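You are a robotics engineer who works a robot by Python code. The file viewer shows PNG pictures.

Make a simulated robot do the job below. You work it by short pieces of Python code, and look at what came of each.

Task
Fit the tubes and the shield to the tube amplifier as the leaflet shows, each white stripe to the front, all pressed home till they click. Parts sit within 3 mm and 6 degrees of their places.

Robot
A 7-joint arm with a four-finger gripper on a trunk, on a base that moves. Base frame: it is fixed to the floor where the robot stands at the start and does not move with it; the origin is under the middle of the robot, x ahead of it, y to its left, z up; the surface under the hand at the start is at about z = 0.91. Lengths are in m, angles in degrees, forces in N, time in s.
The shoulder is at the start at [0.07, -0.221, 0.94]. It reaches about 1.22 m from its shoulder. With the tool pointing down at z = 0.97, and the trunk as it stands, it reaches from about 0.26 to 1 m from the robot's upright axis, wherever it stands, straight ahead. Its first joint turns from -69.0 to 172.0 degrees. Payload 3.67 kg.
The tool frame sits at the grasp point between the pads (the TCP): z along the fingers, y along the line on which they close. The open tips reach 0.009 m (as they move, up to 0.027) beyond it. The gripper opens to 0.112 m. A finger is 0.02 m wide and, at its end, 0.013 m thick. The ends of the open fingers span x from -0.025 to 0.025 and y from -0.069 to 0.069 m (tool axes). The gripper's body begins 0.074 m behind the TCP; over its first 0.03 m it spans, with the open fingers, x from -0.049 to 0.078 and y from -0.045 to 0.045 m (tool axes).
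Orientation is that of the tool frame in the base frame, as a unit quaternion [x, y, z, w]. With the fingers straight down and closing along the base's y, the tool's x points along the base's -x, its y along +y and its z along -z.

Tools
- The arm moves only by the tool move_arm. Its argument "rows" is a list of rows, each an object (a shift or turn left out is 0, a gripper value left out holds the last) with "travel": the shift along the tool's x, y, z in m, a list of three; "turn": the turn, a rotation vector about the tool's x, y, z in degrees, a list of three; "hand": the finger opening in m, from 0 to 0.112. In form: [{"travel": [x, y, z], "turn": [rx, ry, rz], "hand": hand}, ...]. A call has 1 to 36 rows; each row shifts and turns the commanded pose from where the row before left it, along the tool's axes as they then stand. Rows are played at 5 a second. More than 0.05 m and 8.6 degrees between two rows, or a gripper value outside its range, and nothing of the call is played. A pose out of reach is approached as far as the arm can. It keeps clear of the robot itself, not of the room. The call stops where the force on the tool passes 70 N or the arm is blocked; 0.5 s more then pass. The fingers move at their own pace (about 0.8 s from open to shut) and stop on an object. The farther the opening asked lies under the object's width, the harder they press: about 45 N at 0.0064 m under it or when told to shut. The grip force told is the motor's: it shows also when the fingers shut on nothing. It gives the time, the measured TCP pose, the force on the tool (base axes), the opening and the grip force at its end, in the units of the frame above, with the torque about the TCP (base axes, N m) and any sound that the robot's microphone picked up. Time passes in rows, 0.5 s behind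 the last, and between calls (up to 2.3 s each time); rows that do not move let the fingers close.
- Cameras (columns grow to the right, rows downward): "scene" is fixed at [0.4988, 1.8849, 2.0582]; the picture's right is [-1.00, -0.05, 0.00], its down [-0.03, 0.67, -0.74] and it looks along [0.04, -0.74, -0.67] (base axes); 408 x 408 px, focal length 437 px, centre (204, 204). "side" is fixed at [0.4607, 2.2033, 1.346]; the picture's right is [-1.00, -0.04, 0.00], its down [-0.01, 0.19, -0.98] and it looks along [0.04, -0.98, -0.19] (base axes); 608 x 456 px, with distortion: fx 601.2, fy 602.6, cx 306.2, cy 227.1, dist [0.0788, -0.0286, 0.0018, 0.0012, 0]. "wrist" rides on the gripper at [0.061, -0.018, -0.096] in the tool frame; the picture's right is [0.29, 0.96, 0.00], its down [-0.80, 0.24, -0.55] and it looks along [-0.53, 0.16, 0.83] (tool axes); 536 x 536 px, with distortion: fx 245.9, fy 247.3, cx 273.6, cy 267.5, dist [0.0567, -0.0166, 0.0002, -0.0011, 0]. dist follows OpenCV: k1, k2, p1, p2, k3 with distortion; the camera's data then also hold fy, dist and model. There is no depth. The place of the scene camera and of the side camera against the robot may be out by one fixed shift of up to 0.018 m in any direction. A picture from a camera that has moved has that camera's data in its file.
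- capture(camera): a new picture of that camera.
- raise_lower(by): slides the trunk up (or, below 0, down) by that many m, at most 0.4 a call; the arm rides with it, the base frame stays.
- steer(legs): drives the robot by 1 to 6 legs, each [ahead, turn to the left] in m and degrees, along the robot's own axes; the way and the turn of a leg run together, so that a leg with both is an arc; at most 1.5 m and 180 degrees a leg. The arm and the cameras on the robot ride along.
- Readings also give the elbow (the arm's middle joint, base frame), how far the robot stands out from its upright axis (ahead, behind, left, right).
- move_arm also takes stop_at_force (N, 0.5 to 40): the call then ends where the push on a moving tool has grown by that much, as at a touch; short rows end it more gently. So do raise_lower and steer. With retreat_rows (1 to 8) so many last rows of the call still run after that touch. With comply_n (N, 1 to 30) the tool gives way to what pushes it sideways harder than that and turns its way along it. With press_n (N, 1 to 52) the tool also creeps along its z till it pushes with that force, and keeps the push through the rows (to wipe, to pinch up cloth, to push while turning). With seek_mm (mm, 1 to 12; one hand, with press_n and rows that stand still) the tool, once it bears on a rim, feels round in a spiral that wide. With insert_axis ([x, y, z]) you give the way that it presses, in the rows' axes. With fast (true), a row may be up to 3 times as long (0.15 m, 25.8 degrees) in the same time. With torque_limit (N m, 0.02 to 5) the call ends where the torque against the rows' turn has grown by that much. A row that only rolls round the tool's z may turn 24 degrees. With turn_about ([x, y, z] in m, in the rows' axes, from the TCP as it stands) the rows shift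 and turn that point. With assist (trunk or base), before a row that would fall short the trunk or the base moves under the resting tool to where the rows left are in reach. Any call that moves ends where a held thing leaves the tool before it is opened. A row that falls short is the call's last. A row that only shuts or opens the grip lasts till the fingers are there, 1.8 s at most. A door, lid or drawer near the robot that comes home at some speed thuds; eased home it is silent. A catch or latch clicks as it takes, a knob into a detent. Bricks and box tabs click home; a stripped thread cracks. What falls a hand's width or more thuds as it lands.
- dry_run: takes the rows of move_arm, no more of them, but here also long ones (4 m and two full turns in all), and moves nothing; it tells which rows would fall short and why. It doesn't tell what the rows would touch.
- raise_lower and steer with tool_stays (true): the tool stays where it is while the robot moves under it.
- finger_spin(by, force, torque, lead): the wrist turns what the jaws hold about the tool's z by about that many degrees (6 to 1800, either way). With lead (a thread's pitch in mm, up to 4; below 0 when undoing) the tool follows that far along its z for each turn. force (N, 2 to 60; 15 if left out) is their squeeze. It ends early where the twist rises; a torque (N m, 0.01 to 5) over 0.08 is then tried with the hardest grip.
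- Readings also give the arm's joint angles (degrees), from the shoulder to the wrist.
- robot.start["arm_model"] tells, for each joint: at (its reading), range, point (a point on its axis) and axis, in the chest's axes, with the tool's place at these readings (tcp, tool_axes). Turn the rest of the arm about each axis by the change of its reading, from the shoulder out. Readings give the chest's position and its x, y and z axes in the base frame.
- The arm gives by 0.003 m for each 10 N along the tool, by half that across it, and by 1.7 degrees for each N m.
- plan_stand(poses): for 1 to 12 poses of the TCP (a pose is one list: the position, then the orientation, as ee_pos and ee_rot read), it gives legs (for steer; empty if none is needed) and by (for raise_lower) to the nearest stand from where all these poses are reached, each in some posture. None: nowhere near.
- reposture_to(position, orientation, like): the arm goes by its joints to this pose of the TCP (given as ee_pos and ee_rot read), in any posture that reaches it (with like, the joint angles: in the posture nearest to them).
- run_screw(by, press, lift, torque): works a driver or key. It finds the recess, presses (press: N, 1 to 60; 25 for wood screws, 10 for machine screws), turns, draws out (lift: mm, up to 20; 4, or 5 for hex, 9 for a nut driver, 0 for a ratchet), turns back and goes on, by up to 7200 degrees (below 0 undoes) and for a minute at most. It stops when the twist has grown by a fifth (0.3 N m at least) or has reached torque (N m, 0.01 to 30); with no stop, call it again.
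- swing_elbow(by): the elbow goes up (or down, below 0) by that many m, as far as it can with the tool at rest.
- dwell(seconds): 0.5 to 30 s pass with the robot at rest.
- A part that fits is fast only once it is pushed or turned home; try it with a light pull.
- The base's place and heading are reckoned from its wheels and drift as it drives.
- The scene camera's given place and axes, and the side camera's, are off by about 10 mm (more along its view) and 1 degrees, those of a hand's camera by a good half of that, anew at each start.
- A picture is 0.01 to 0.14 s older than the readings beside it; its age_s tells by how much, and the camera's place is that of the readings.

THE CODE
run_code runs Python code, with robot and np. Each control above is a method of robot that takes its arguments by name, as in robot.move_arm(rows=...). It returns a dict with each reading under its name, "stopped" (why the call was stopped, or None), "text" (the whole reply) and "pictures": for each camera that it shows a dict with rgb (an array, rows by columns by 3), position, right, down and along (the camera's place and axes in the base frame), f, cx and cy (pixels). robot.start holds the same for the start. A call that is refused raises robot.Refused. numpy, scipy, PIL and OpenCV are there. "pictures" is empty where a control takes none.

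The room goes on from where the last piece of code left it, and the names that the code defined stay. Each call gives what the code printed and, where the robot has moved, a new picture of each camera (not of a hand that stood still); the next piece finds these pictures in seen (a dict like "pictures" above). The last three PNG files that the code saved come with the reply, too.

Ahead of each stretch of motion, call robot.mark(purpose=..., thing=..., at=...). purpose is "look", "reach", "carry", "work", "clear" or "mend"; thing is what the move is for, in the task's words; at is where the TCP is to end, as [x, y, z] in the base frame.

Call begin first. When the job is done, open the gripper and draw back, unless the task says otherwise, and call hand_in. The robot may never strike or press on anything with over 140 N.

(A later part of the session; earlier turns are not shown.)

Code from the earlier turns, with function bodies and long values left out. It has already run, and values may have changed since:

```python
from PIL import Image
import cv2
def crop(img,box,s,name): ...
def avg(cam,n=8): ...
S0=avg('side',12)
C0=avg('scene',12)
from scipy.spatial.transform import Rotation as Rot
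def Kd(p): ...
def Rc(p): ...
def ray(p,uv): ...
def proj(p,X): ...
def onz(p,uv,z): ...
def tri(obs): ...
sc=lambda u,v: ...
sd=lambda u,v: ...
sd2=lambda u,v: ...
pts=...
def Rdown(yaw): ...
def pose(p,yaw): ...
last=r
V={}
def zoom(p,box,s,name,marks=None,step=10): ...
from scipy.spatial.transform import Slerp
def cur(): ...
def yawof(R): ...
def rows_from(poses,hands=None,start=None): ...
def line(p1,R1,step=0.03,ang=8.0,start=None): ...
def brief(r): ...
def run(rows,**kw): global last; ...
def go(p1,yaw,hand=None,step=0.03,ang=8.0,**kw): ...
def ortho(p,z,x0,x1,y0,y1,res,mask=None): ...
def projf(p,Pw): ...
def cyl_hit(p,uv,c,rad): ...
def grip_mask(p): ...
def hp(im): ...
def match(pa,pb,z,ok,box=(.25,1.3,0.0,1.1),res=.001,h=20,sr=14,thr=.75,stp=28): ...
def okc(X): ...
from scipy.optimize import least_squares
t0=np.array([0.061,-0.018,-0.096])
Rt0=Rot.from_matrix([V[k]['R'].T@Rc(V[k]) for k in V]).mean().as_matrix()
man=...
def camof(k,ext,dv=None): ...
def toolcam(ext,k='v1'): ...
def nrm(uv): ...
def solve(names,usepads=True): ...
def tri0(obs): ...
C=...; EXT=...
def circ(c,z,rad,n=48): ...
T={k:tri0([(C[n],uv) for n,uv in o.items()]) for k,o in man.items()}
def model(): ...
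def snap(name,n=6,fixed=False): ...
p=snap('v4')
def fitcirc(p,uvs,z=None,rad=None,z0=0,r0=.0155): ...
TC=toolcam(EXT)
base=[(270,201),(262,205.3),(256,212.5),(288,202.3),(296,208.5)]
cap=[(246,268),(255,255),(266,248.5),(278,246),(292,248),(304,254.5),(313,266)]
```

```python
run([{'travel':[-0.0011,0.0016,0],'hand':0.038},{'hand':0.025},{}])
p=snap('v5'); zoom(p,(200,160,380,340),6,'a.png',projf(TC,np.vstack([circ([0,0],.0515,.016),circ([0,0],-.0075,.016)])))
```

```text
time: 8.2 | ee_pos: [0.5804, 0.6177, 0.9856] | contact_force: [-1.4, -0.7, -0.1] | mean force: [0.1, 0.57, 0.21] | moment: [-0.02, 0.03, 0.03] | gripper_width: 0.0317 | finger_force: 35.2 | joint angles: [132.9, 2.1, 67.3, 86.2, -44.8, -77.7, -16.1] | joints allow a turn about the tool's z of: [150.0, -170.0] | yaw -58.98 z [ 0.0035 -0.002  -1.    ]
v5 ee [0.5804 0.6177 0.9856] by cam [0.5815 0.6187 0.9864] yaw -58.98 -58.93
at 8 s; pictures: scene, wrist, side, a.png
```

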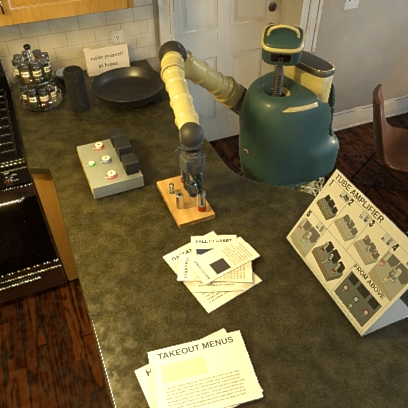

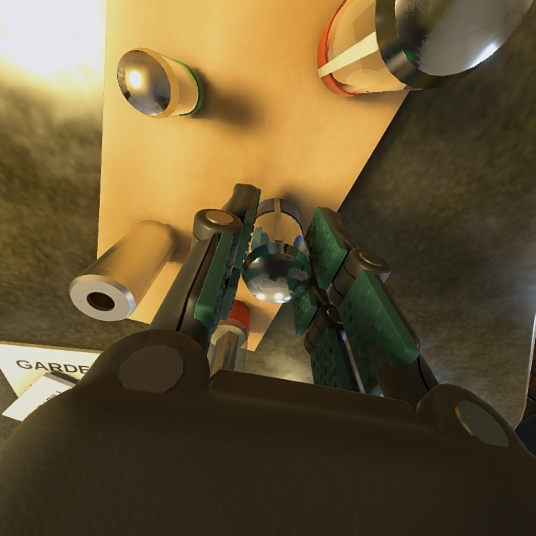

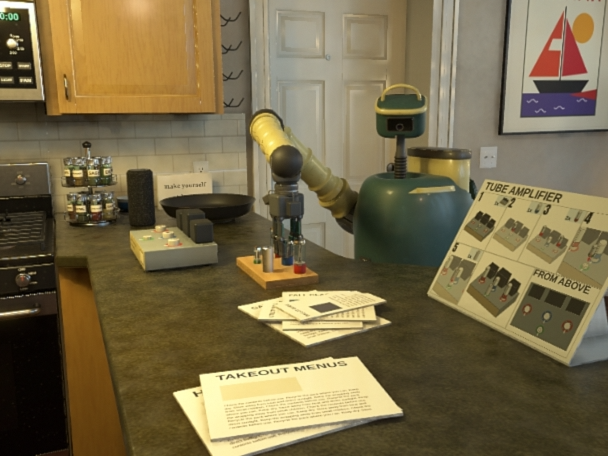

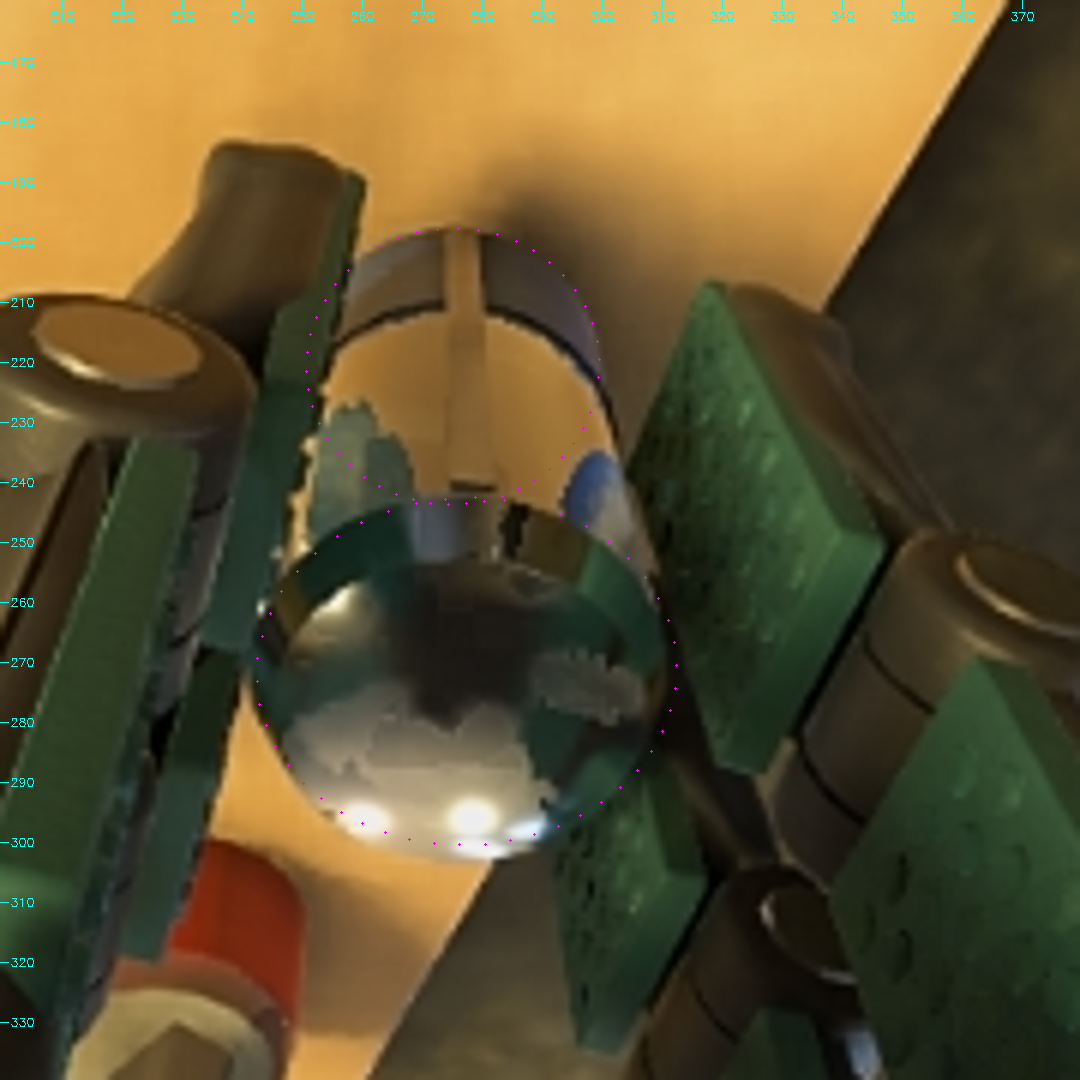

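```python
rC=onz(C['v1'],(274.5,310.5),.934); rD=onz(C['v2'],(106.5,6.7),.934); print(rC,rD)
sh=tri([(C['v1'],(242.2,307)),(C['v4'],(104.5,307.5)),(C['v5'],(101.5,301))]); print('shield',sh)
known=[(rD,)+pts['rack1'],(rC,)+pts['rack2'],(T['rB'],)+pts['rack3'],(sh[0],)+pts['shieldtop']]
for k,a,b in [('v1',(237.5,57),(342,66)),('v2',(208,79),(306,90)),('v3',(191,116),(285.5,131)),('v4',(190,135),(285,160))]: known.append((V[k]['ee']+[0,0,.2215],a,b))
def fixcam(p0,idx):
    def mk(x):
        p=dict(p0); p['position']=p0['position']+x[:3]; p['right'],p['down'],p['along']=(Rot.from_rotvec(x[3:]).as_matrix()@Rc(p0)).T; return p
    def f(x): return np.r_[x[:3]/.02,x[3:]/.02,np.concatenate([(projf(mk(x),k[0])[0]-k[idx])/(.4 if i<4 or i>7 else 1.) for i,k in enumerate(known)])]
    s=least_squares(f,np.zeros(6),x_scale=.01); print(s.x,np.round(s.fun[6:],1)); return mk(s.x)
C1=fixcam(C0,1); S1=fixcam(S0,2)
A={}
for k,(a,b) in pts.items(): A[k],e=tri([(C1,a),(S1,b)]); print(k,A[k],e)
d=A['ampFR']-A['ampFL']; print('front',np.degrees(np.arctan2(d[1],d[0]))-90)
```

```text
[0.6215 0.7767 0.934 ] [0.7277 0.5421 0.934 ]
shield (array([0.6262, 0.6866, 0.9965]), [array([-0. ,  0.4]), array([ 1.4, -1. ]), array([0.3, 0.2])])
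[ 0.0113 -0.0046 -0.0025  0.0139  0.0015 -0.0259] [ 0.8 -0.3  0.5 -2.1 -1.   1.1 -0.1  2.  -0.5 -0.1 -0.1 -2.1  0.2  0.2  0.3  0.6]
[ 0.0154 -0.0258 -0.0057  0.0017 -0.0073 -0.0059] [ 0.4 -0.2  0.1 -1.1  0.4  0.1 -0.9  0.5  0.  -0.3  0.8 -1.6  0.   1.7 -0.9  2. ]
sockR1 [0.9859 0.3673 0.9905] [array([-0.1,  0. ]), array([0.2, 0. ])]
sockB [0.9395 0.4577 0.9901] [array([-0.,  0.]), array([0., 0.])]
sockR2 [0.8994 0.5531 0.9885] [array([ 0., -0.]), array([-0.,  0.])]
sockG [0.994  0.4813 0.9832] [array([ 0.1, -0. ]), array([-0.2, -0. ])]
ampFL [1.081  0.3668 0.9756] [array([ 0.1, -0. ]), array([-0.2, -0. ])]
ampFR [0.956  0.6363 0.9728] [array([ 0.3, -0. ]), array([-0.4, -0. ])]
ampBR [0.7798 0.5442 0.9721] [array([ 0., -0.]), array([-0.1,  0. ])]
ampFRb [0.9582 0.6331 0.9218] [array([ 0.3, -0. ]), array([-0.4,  0. ])]
rack1 [0.7285 0.5427 0.9339] [array([ 0.1, -0. ]), array([-0.1,  0. ])]
rack2 [0.6215 0.7811 0.9342] [array([ 0.1, -0. ]), array([-0.2,  0. ])]
rack3 [0.4955 0.7168 0.9339] [array([-0.3,  0. ]), array([ 0.4, -0. ])]
red1top [0.6159 0.5326 1.0224] [array([ 0., -0.]), array([-0.,  0.])]
bluetop [0.5791 0.6144 1.0028] [array([-0.1,  0. ]), array([ 0.1, -0. ])]
red2top [0.5427 0.6946 1.0221] [array([ 0., -0.]), array([-0.,  0.])]
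greentop [0.6617 0.6056 0.982 ] [array([ 0.1, -0. ]), array([-0.2,  0. ])]
shieldtop [0.6261 0.6815 0.9959] [array([ 0.1, -0. ]), array([-0.1,  0. ])]
front 24.878590278495878
at 8 s; pictures: none, as the robot has not moved
```

```python
def spline(way,yaw1,step=0.035,ang=7.5,blend=0.04,turn_from=0.0,first=None,start=None):
    p0,R0=start if start is not None else cur(); W=[p0]+[np.array(w,float) for w in way]; Q=[W[0]]
    for i in range(1,len(W)-1):
        a,b,c=W[i-1],W[i],W[i+1]; la_,lc=np.linalg.norm(b-a),np.linalg.norm(c-b)
        s=b+(a-b)*min(blend,la_*.5)/la_; e=b+(c-b)*min(blend,lc*.5)/lc
        Q+=[(1-t)**2*s+2*t*(1-t)*b+t*t*e for t in np.linspace(0,1,12)]
    Q=np.array(Q+[W[-1]]); L=np.r_[0,np.cumsum(np.linalg.norm(np.diff(Q,axis=0),axis=1))]
    R1=Rdown(yaw1); a=np.degrees(Rot.from_matrix(R0.T@R1).magnitude()); sl=Slerp([0,1],Rot.from_matrix([R0,R1]))
    ss=list(first or []); s0=ss[-1] if ss else 0.
    st=min(step,ang*(L[-1]-turn_from)/max(a,1e-6)); n=int(np.ceil((L[-1]-s0)/st+.5)); d=(L[-1]-s0)/(n-.5)
    ss+=[min(s0+d*i,L[-1]) for i in range(1,n+1)]
    return [(np.array([np.interp(s,L,Q[:,j]) for j in range(3)]),sl(np.clip((s-turn_from)/(L[-1]-turn_from),0,1)).as_matrix()) for s in ss]
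st=(np.array([0.581,0.617,0.986]),Rdown(-59.1))
ps=spline([[0.581,0.617,1.15],[0.938,0.458,1.145]],11.2,first=[.006,.016,.032,.056],turn_from=.056,start=st,blend=.055)
rows=rows_from(ps,start=st); print(len(rows),robot.dry_run(rows=rows)['text'])
robot.mark(purpose='carry',thing='blue tube',at=[0.938,0.458,1.145])
run(rows)
p=snap('a1',fixed=True)
```

```text
19 every row is in reach
time: 13.1 | ee_pos: [0.9359, 0.4611, 1.1476] | contact_force: [0.0, -0.2, -1.1] | moment: [-0.01, 0.01, -0.03] | gripper_width: 0.0317 | finger_force: 35.3 | joint angles: [127.4, 20.4, 72.4, 61.0, -58.0, -104.1, -116.9] | joints allow a turn about the tool's z of: [330.0, -60.0] | yaw 11.02 z [ 0.0002 -0.002  -1.    ]
a1 ee [0.9359 0.4611 1.1476] by cam [0.9373 0.4622 1.147 ] yaw 11.02 11.1
at 13 s; pictures: scene, wrist, side
```

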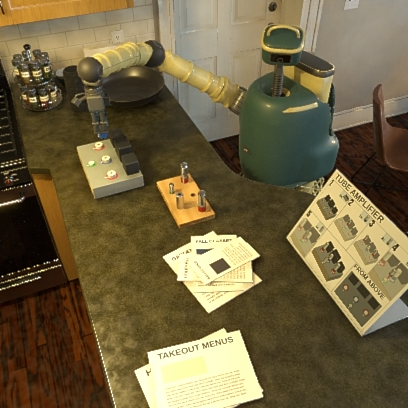

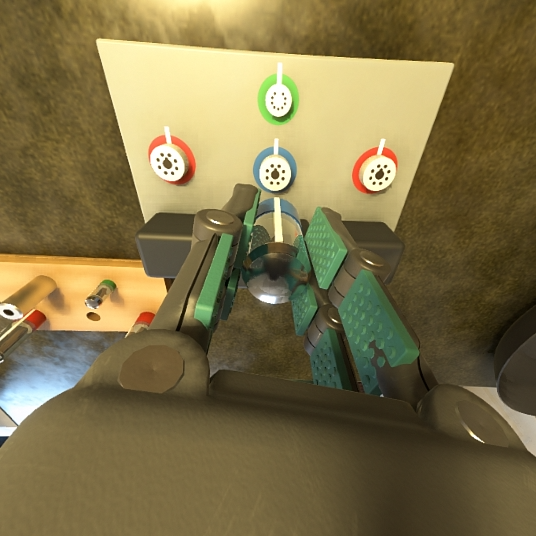

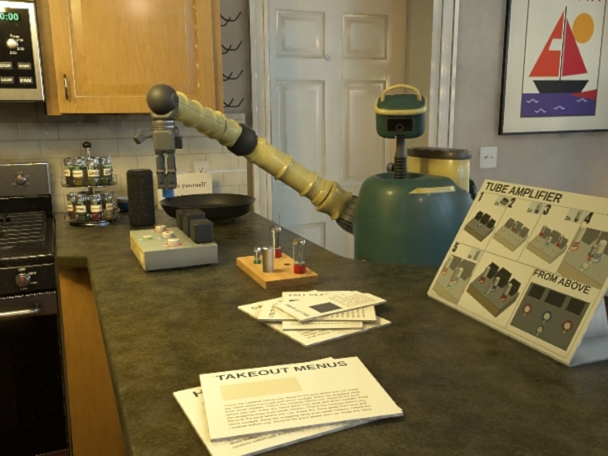

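```python
zoom(p,(230,55,325,250),6,'a.png')
def orthoshow(p,z,c,half,res,name,marks=None):
    im=ortho(p,z,c[0]-half,c[0]+half,c[1]-half,c[1]+half,res)[0].copy()
    if marks is not None:
        for m in marks: cv2.circle(im,(int(round((m[0]-c[0]+half)/res)),int(round((c[1]+half-m[1])/res))),1,(255,0,255),-1)
    if name: Image.fromarray(im).save(name)
    return im
ims=[orthoshow(p,A[k][2],A[k],.04,.00016,None,[A[k]]) for k in ('sockB','sockG','sockR1','sockR2')]
ims=[i[:500,:500] for i in ims]
Image.fromarray(np.vstack([np.hstack(ims[:2]),np.hstack(ims[2:])])).save('b.png')
zoom(V['a1']['side'],(120,140,230,280),7,'c.png')
```

```text
at 13 s; pictures: a.png, b.png, c.png
```

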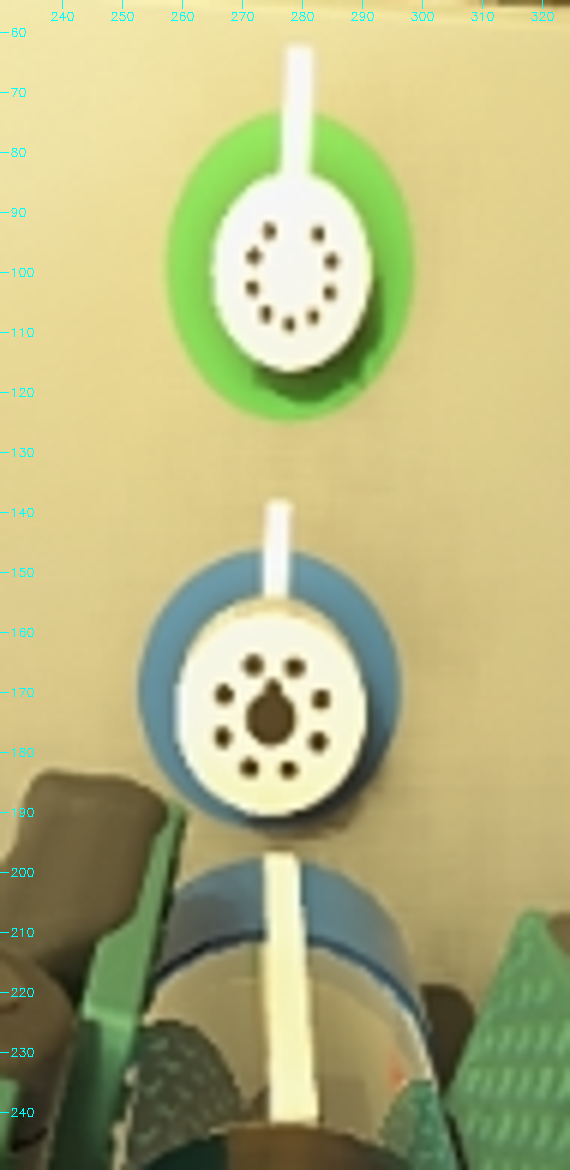

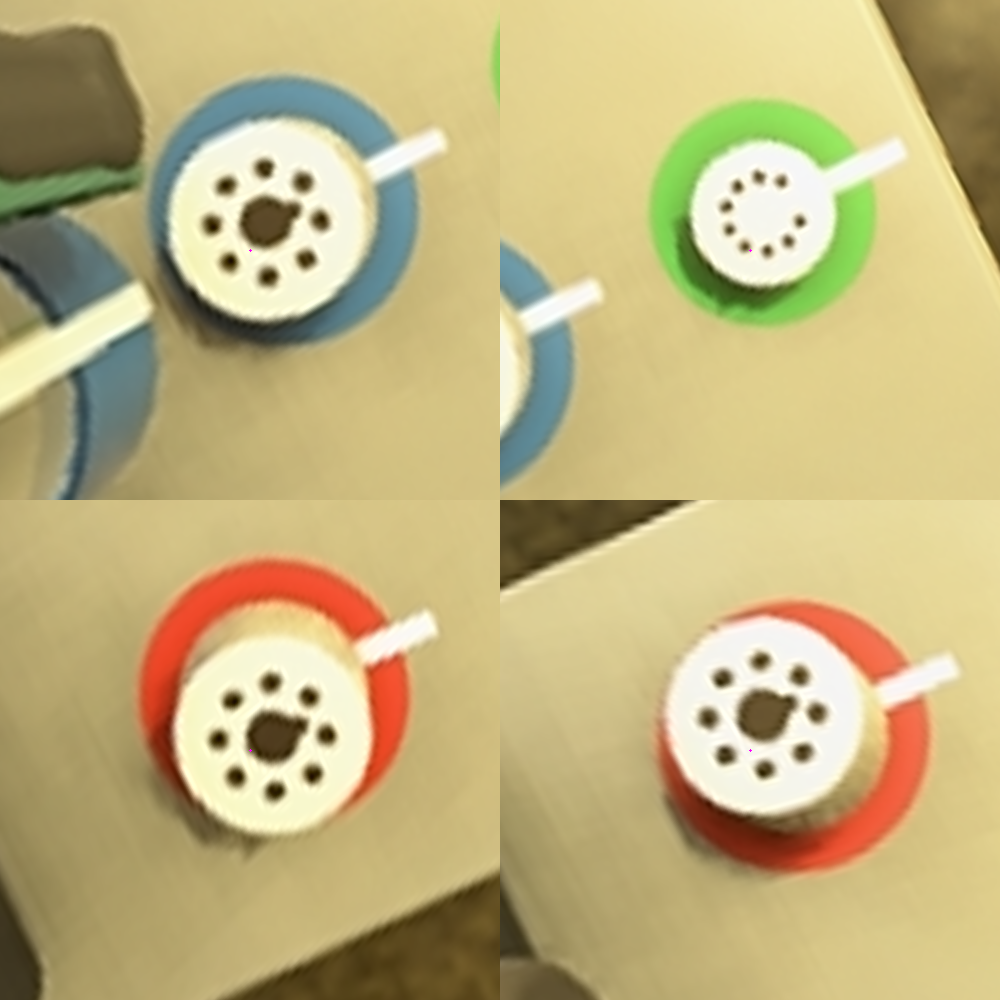

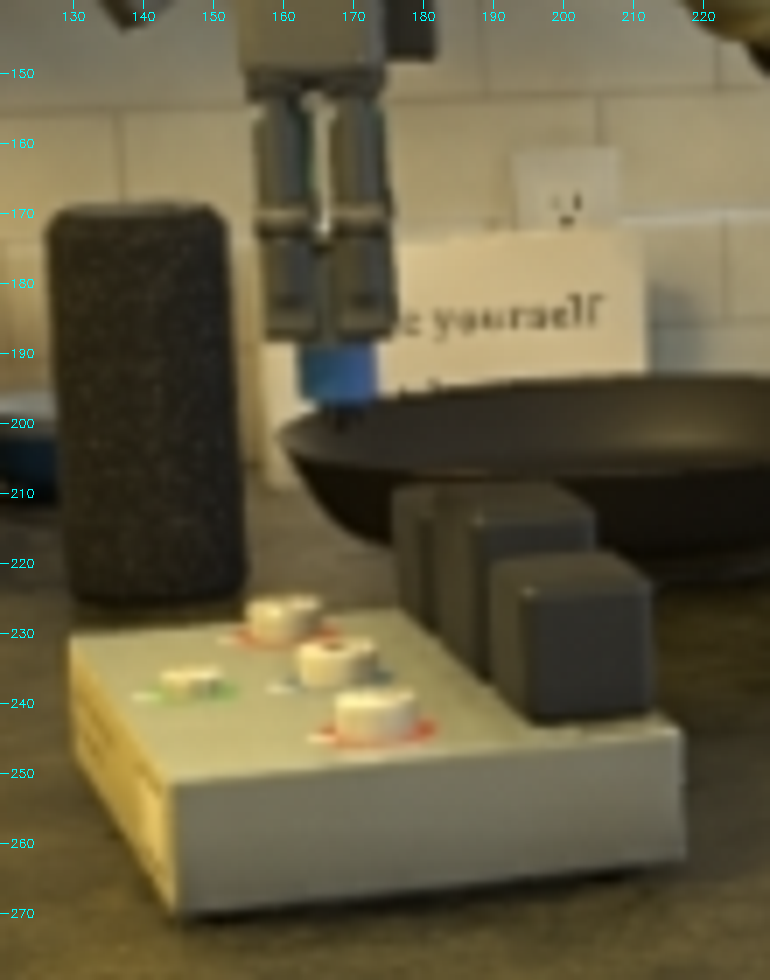

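```python
from scipy import ndimage as ndi
def findsock(p,c,z,rmax=.0115,show=False):
    half=.02; res=.0001; im=orthoshow(p,z,c,half,res,None); g=cv2.cvtColor(im,cv2.COLOR_RGB2GRAY).astype(float)
    yy,xx=np.mgrid[:g.shape[0],:g.shape[1]]; X=c[0]-half+xx*res; Y=c[1]+half-yy*res; m=np.hypot(X-c[0],Y-c[1])<rmax
    hi=np.percentile(g[m],80); lab,n=ndi.label((g<hi*.68)&m); Q=[]
    for i in range(1,n+1):
        a=lab==i
        if 60<a.sum()<1500: w=(hi-g[a]); Q.append([(X[a]*w).sum()/w.sum(),(Y[a]*w).sum()/w.sum()])
    Q=np.array(Q); a=np.linalg.lstsq(np.c_[2*Q,np.ones(len(Q))],(Q**2).sum(1),rcond=None)[0]; rr=np.linalg.norm(Q-a[:2],axis=1)
    return np.r_[a[:2],z],len(Q),rr.mean().round(5),rr.std().round(5)
SK={}
for k,o in [('sockB',(266,221)),('sockG',(263,214)),('sockR1',(273,237)),('sockR2',(263,215))]:
    c=A[k]+np.array([o[0]-250,250-o[1],0])*.00016; r_=findsock(C['a1'],c,c[2] if k=='sockG' else .990); SK[k]=r_[0]; print(k,r_)
d=SK['sockR2']-SK['sockR1']; print('front',np.degrees(np.arctan2(d[1],d[0]))-90,np.linalg.norm(d)); d=SK['sockG']-SK['sockB']; print(np.degrees(np.arctan2(d[1],d[0])),np.linalg.norm(d))
for uv in [(276.5,198),(278.5,240)]: print(cyl_hit(TC,uv,[0,0],.0165))
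zoom(p,(230,180,330,310),8,'a.png',projf(TC,np.vstack([circ([0,0],.0515,.016),circ([0,0],-.0075,.016)])))
```

```text
sockB (array([0.942 , 0.4622, 0.99  ]), 8, np.float64(0.00869), np.float64(1e-05))
sockG (array([0.996 , 0.4871, 0.9832]), 9, np.float64(0.00597), np.float64(3e-05))
sockR1 (array([0.9894, 0.3692, 0.99  ]), 8, np.float64(0.0087), np.float64(3e-05))
sockR2 (array([0.9019, 0.5583, 0.99  ]), 8, np.float64(0.00864), np.float64(2e-05))
front 24.834148479954905 0.2083564759624629
24.809972337397667 0.05984752754414213
(np.float64(-13.820392530286638), np.float64(0.04912835569070176))
(np.float64(-15.280121140895721), np.float64(-0.006195306490846084))
at 13 s; pictures: a.png
```

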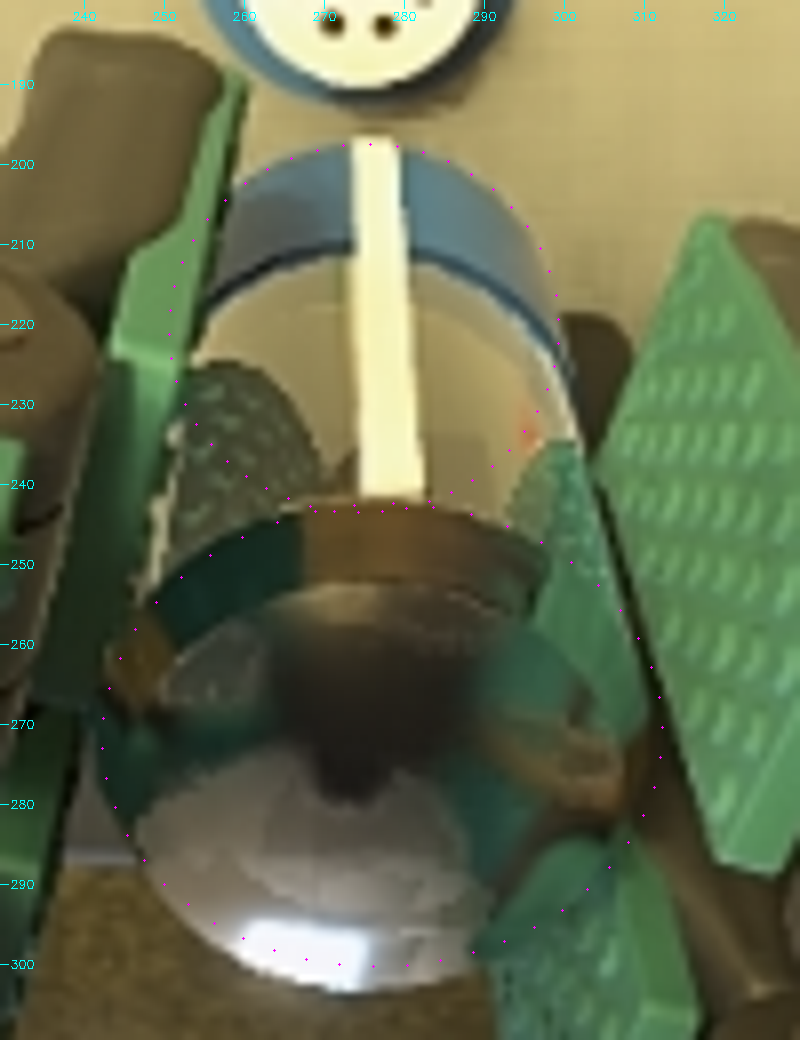

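```python
def go2(view,p1,yaw,hand=None,step=0.03,ang=8.0,**kw):
    st=(V[view]['ee'],V[view]['R']) if isinstance(view,str) else view
    ps=line(p1,Rdown(yaw),step,ang,start=st); return run(rows_from(ps,[hand]+[None]*(len(ps)-1),start=st),**kw)
robot.mark(purpose='carry',thing='blue tube',at=[0.942,0.4622,1.064])
go2((V['a1']['ee'],Rdown(11.05)),[0.942,0.4622,1.064],11.05,step=.021)
p=snap('a2',fixed=True)
for k in ('sockG','sockR1','sockR2'):
    try: print(k,findsock(p,SK[k],SK[k][2]))
    except Exception as e: print(k,e)
zoom(p,(210,60,350,260),5,'a.png',projf(p,np.vstack([circ(SK['sockB'],.990,.016),circ(SK['sockB'],.975,.0228)])))
zoom(V['a2']['side'],(120,170,230,280),7,'c.png')
```

```text
time: 14.3 | ee_pos: [0.9434, 0.462, 1.0627] | contact_force: [-0.1, -0.2, 0.1] | moment: [-0.01, 0.0, -0.03] | gripper_width: 0.0317 | finger_force: 35.1 | joint angles: [124.0, 23.7, 70.9, 68.9, -59.9, -97.5, -114.1] | joints allow a turn about the tool's z of: [330.0, -60.0] | yaw 11.02 z [ 0.0002 -0.002  -1.    ]
a2 ee [0.9434 0.462  1.0627] by cam [0.9434 0.4617 1.0641] yaw 11.02 11.07
sockG (array([0.996 , 0.4866, 0.9832]), 9, np.float64(0.006), np.float64(1e-05))
sockR1 (array([0.9893, 0.3678, 0.99  ]), 8, np.float64(0.00874), np.float64(3e-05))
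sockR2 (array([0.9013, 0.5582, 0.99  ]), 8, np.float64(0.00872), np.float64(2e-05))
at 14 s; pictures: scene, wrist, side, a.png, c.png
```

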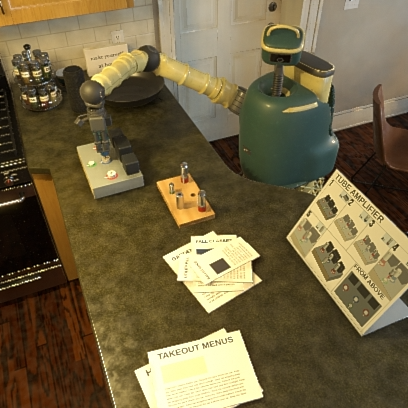

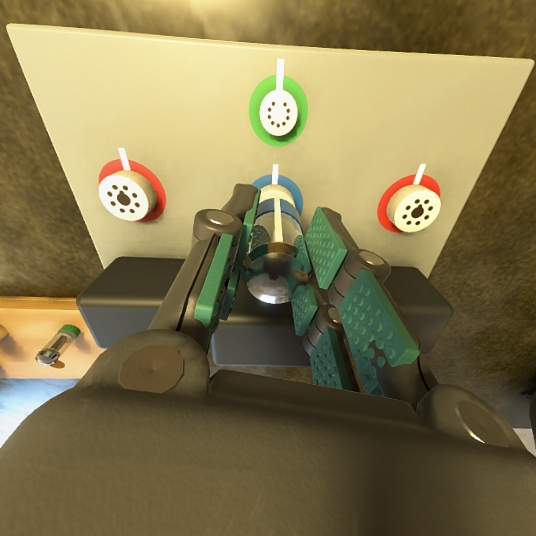

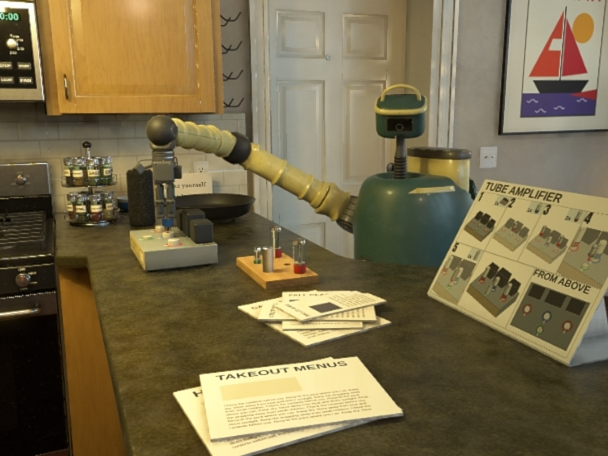

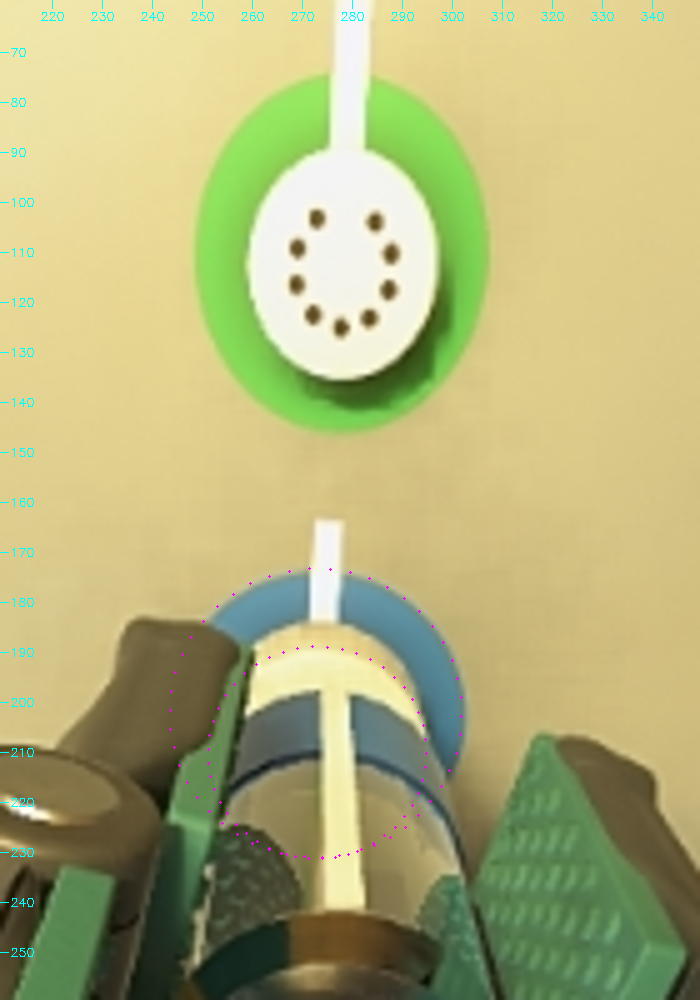

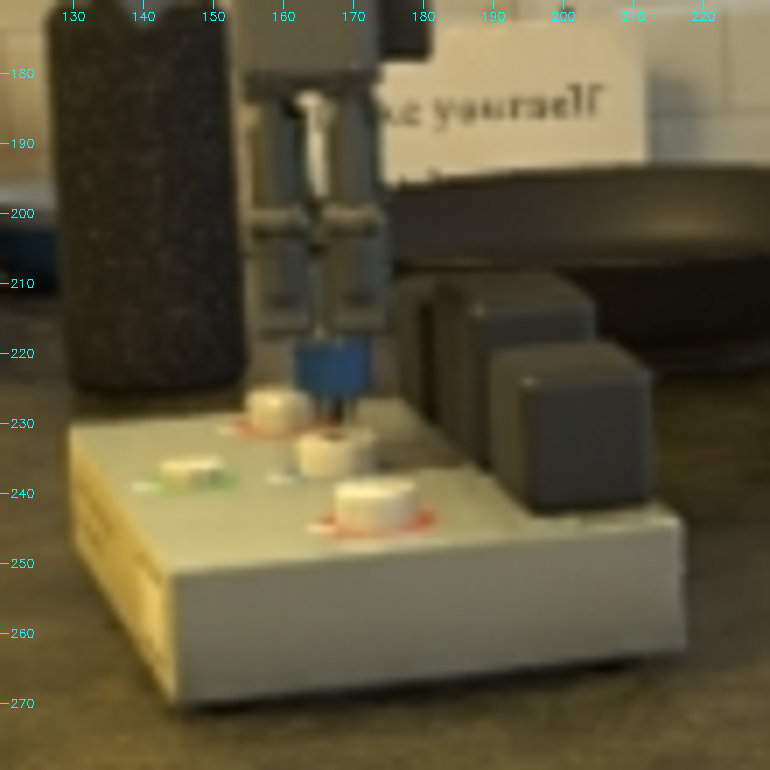

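```python
def wrow(d,**k):
    R=cur()[1]; return dict(travel=[float(a) for a in R.T@np.array(d,float)],**k)
robot.mark(purpose='work',thing='blue tube',at=[0.9425,0.4618,1.0435])
run([wrow([-0.0009,0,-0.002])]+[{'travel':[0,0,0.0025]}]*8,stop_at_force=8)
p=snap('a3',fixed=True)
zoom(p,(210,120,350,320),5,'a.png'); zoom(V['a3']['side'],(120,170,230,280),7,'c.png')
```

```text
time: 16.5 | ee_pos: [0.9435, 0.4624, 1.044] | contact_force: [-0.5, 0.2, 1.0] | moment: [0.0, 0.02, 0.0] | gripper_width: 0.0317 | finger_force: 34.8 | joint angles: [122.8, 24.6, 71.3, 70.9, -61.0, -96.2, -113.1] | joints allow a turn about the tool's z of: [330.0, -60.0] | yaw 11.14 z [ 0.002   0.0002 -1.    ]
a3 ee [0.9435 0.4624 1.044 ] by cam [0.9422 0.4614 1.0439] yaw 11.14 11.0
at 17 s; pictures: scene, wrist, side, a.png, c.png
```

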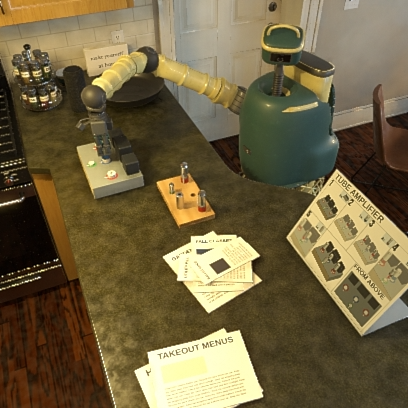

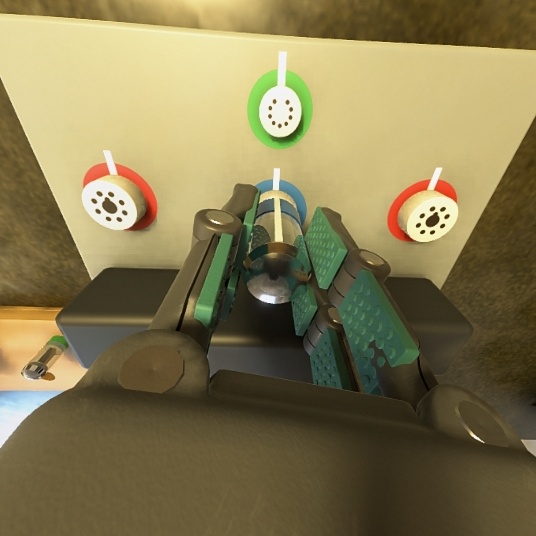

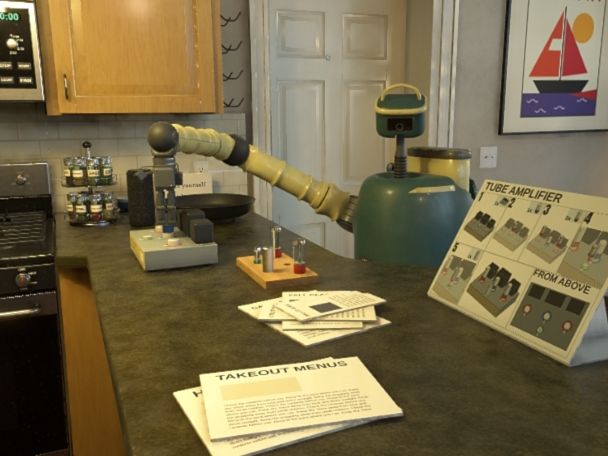

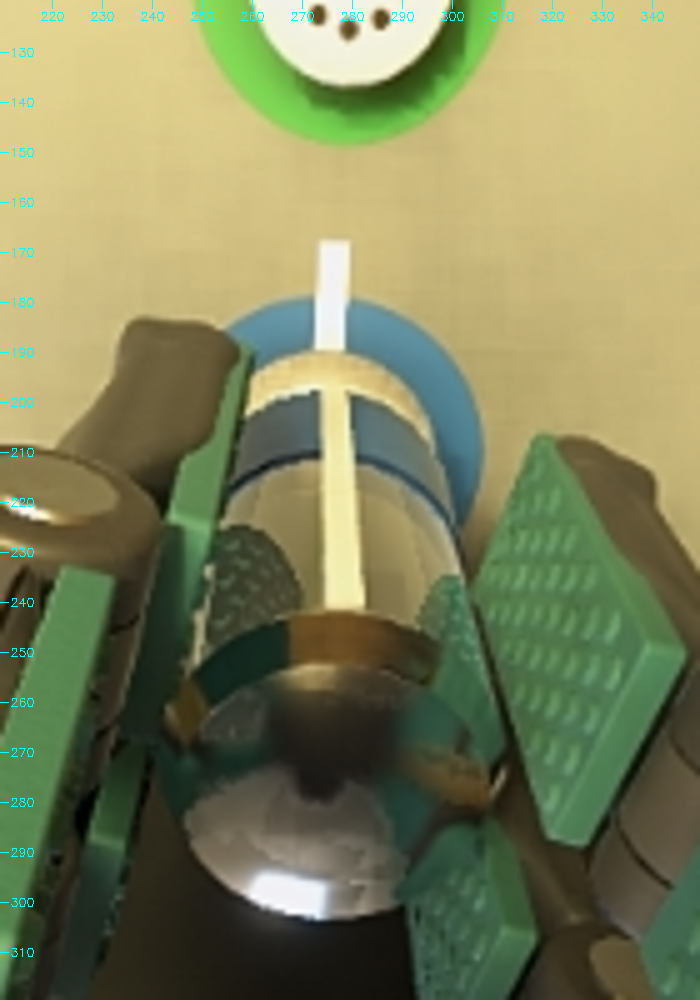

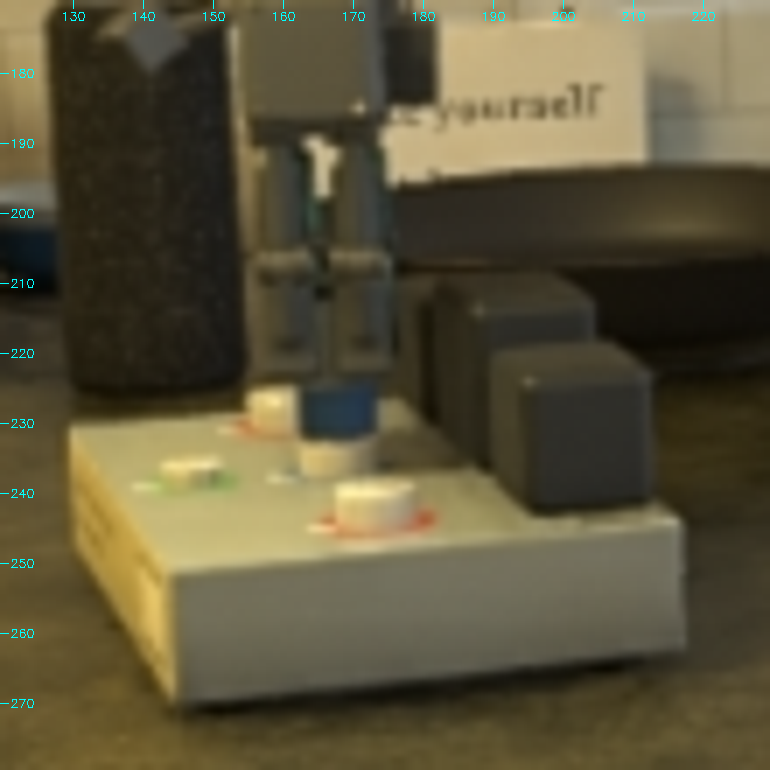

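```python
print(last['stopped'])
run([{'travel':[0,0,0.0015]}]*8,stop_at_force=22); print(last['stopped'])
p=snap('a4',fixed=True)
zoom(p,(210,120,350,320),5,'a.png'); zoom(V['a4']['side'],(120,170,230,280),7,'c.png')
```

```text
None
time: 18.8 | ee_pos: [0.9424, 0.4623, 1.0424] | contact_force: [-0.8, -2.0, 2.2] | moment: [-0.06, 0.05, 0.04] | gripper_width: 0.0305 | finger_force: 32.7 | joint angles: [123.1, 24.6, 70.7, 71.4, -60.9, -95.6, -113.0] | joints allow a turn about the tool's z of: [330.0, -60.0] | heard: snap | stopped in row 8: the force on the tool changed by as much as was asked; the commanded pose now lies on the row's line, as far along as the tool got | yaw 11.14 z [ 0.006   0.0006 -1.    ]
stopped in row 8: the force on the tool changed by as much as was asked; the commanded pose now lies on the row's line, as far along as the tool got
a4 ee [0.9424 0.4623 1.0424] by cam [0.9421 0.4613 1.0406] yaw 11.14 11.1
at 19 s; pictures: scene, wrist, side, a.png, c.png
```

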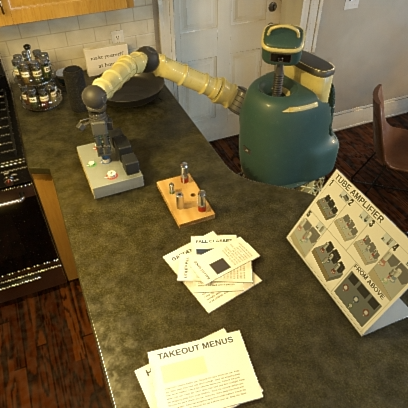

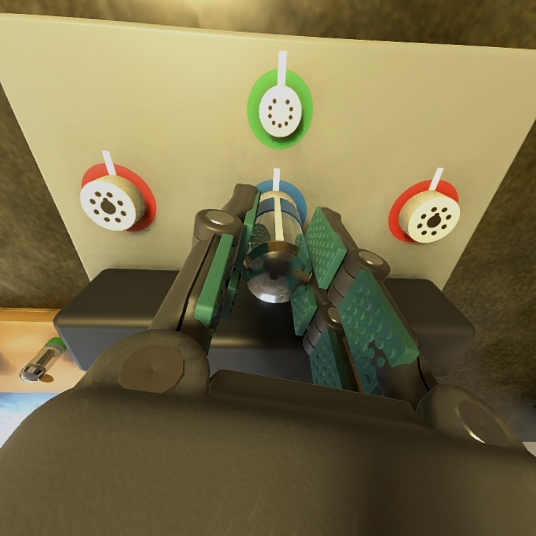

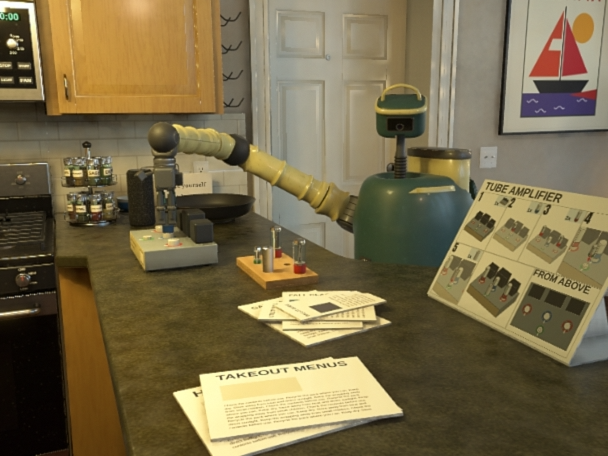

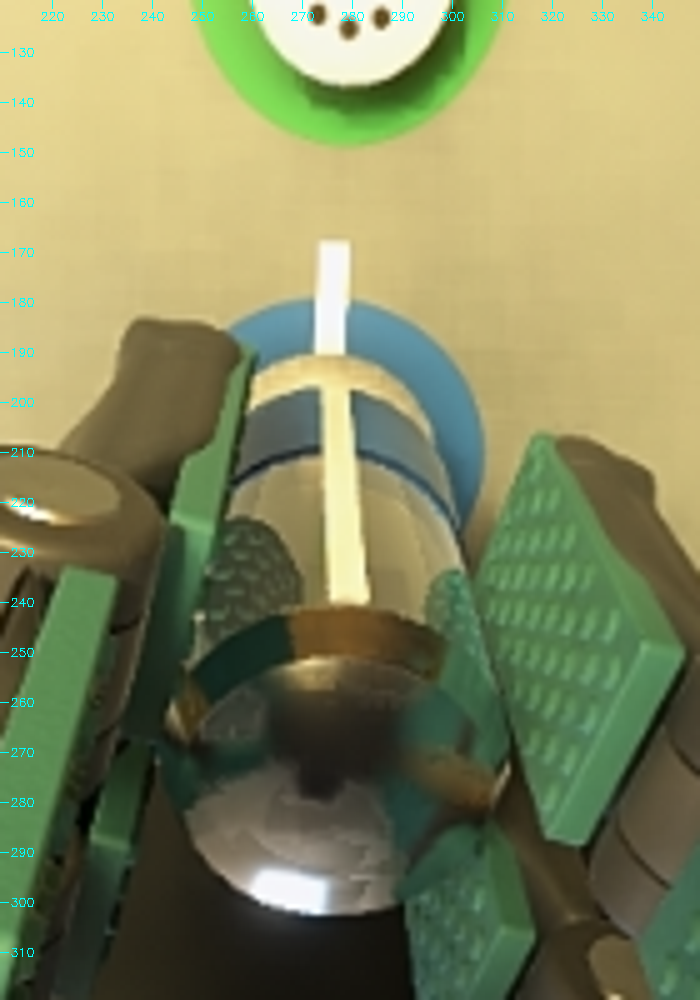

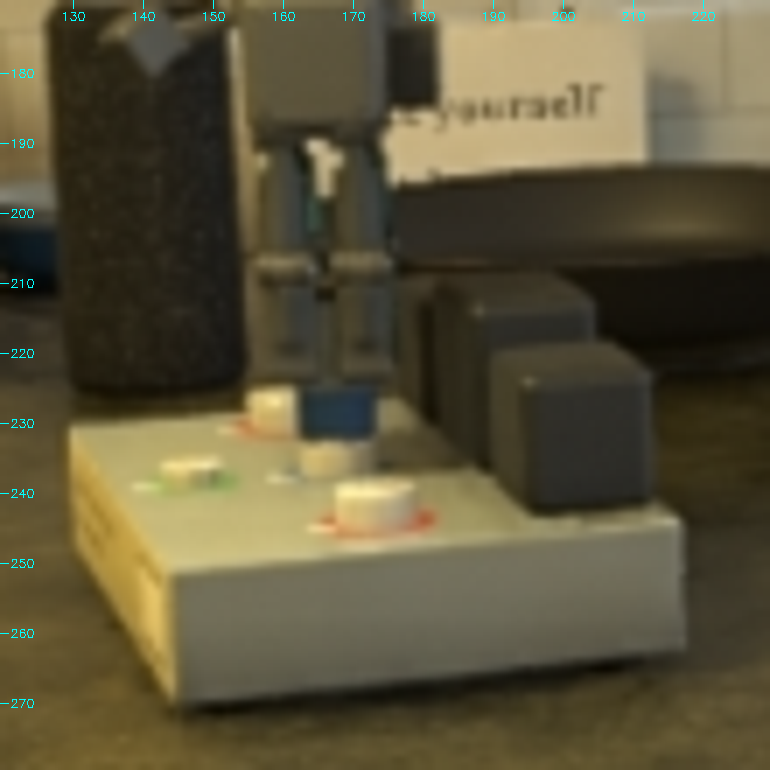

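```python
robot.mark(purpose='work',thing='blue tube',at=[0.9425,0.4618,1.043])
run([{'travel':[0,0,-0.001]}]*2+[{},{}])
```

```text
time: 19.6 | ee_pos: [0.9425, 0.4623, 1.0424] | contact_force: [0.9, -1.2, -3.8] | mean force: [1.28, -0.6, -2.45] | moment: [-0.04, -0.08, 0.02] | gripper_width: 0.0305 | finger_force: 27.4 | joint angles: [123.1, 24.6, 70.7, 71.2, -60.6, -95.7, -113.2] | joints allow a turn about the tool's z of: [330.0, -60.0] | yaw 11.14 z [ 0.0018  0.0022 -1.    ]
at 20 s; pictures: scene, wrist, side
```

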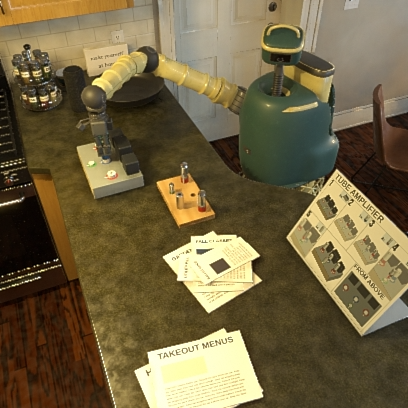

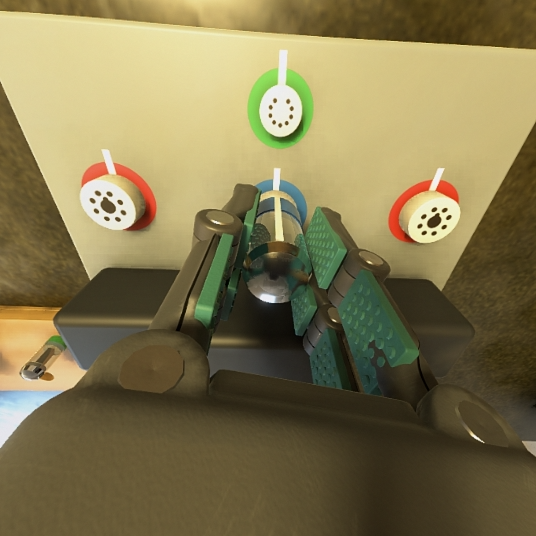

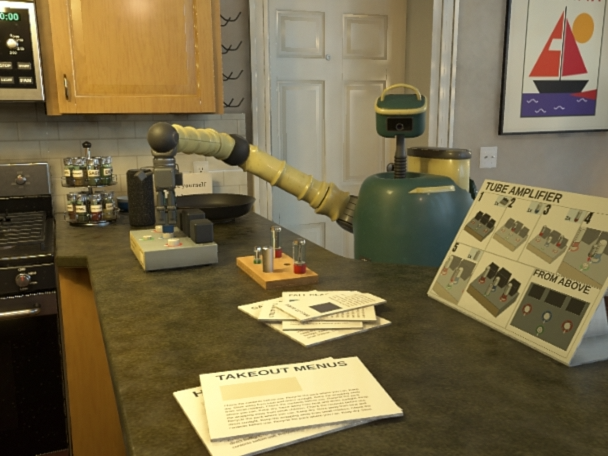

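```python
robot.mark(purpose='clear',thing='blue tube',at=[0.9425,0.4618,1.105])
run([{'hand':0.05},{'travel':[0,0,-0.012]},{'travel':[0,0,-0.025]},{'travel':[0,0,-0.025]}])
p=snap('a5',3)
st=(V['a5']['ee'],Rdown(11.08))
ps=spline([[0.86,0.48,1.125],[0.6178,0.5350,1.115],[0.6178,0.5350,1.005]],62,start=st,blend=.045)
# finish the turn before the descent
n=len(ps); ps=[(q,Rdown(11.08+(62-11.08)*min(1,(i+1)/(n-4)))) for i,(q,_) in enumerate(ps)]
rows=rows_from(ps,start=st); t=robot.dry_run(rows=rows)['text']; print(len(rows),t)
if t.startswith('every'):
    robot.mark(purpose='reach',thing='red tube',at=[0.6178,0.535,1.005]); run(rows)
    p=snap('r1'); zoom(p,(200,160,380,340),6,'a.png',projf(TC,np.vstack([circ([0,0],.071,.015),circ([0,0],-.0075,.015)])))
```

```text
time: 21.1 | ee_pos: [0.9418, 0.4616, 1.1062] | contact_force: [-0.4, 0.3, 0.0] | moment: [0.01, -0.01, -0.03] | gripper_width: 0.0498 | finger_force: 0.0 | joint angles: [125.4, 22.4, 72.2, 65.3, -59.2, -100.8, -115.5] | joints allow a turn about the tool's z of: [330.0, -60.0] | yaw 11.36 z [-0.002  -0.0002 -1.    ]
a5 ee [0.9418 0.4616 1.1062] by cam [0.9428 0.4601 1.1071] yaw 11.36 11.25
13 every row is in reach
time: 24.3 | ee_pos: [0.6175, 0.535, 1.0037] | contact_force: [0.2, 0.9, 0.2] | moment: [0.01, 0.0, 0.0] | gripper_width: 0.0498 | finger_force: 0.0 | joint angles: [123.0, 15.2, 82.5, 95.8, -58.4, -88.8, -129.1] | joints allow a turn about the tool's z of: [290.0, -50.0] | yaw 62.10 z [ 0.0045  0.0003 -1.    ]
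r1 ee [0.6175 0.535  1.0037] by cam [0.6167 0.5347 1.003 ] yaw 62.1 62.19
at 24 s; pictures: scene, wrist, side, a.png
```

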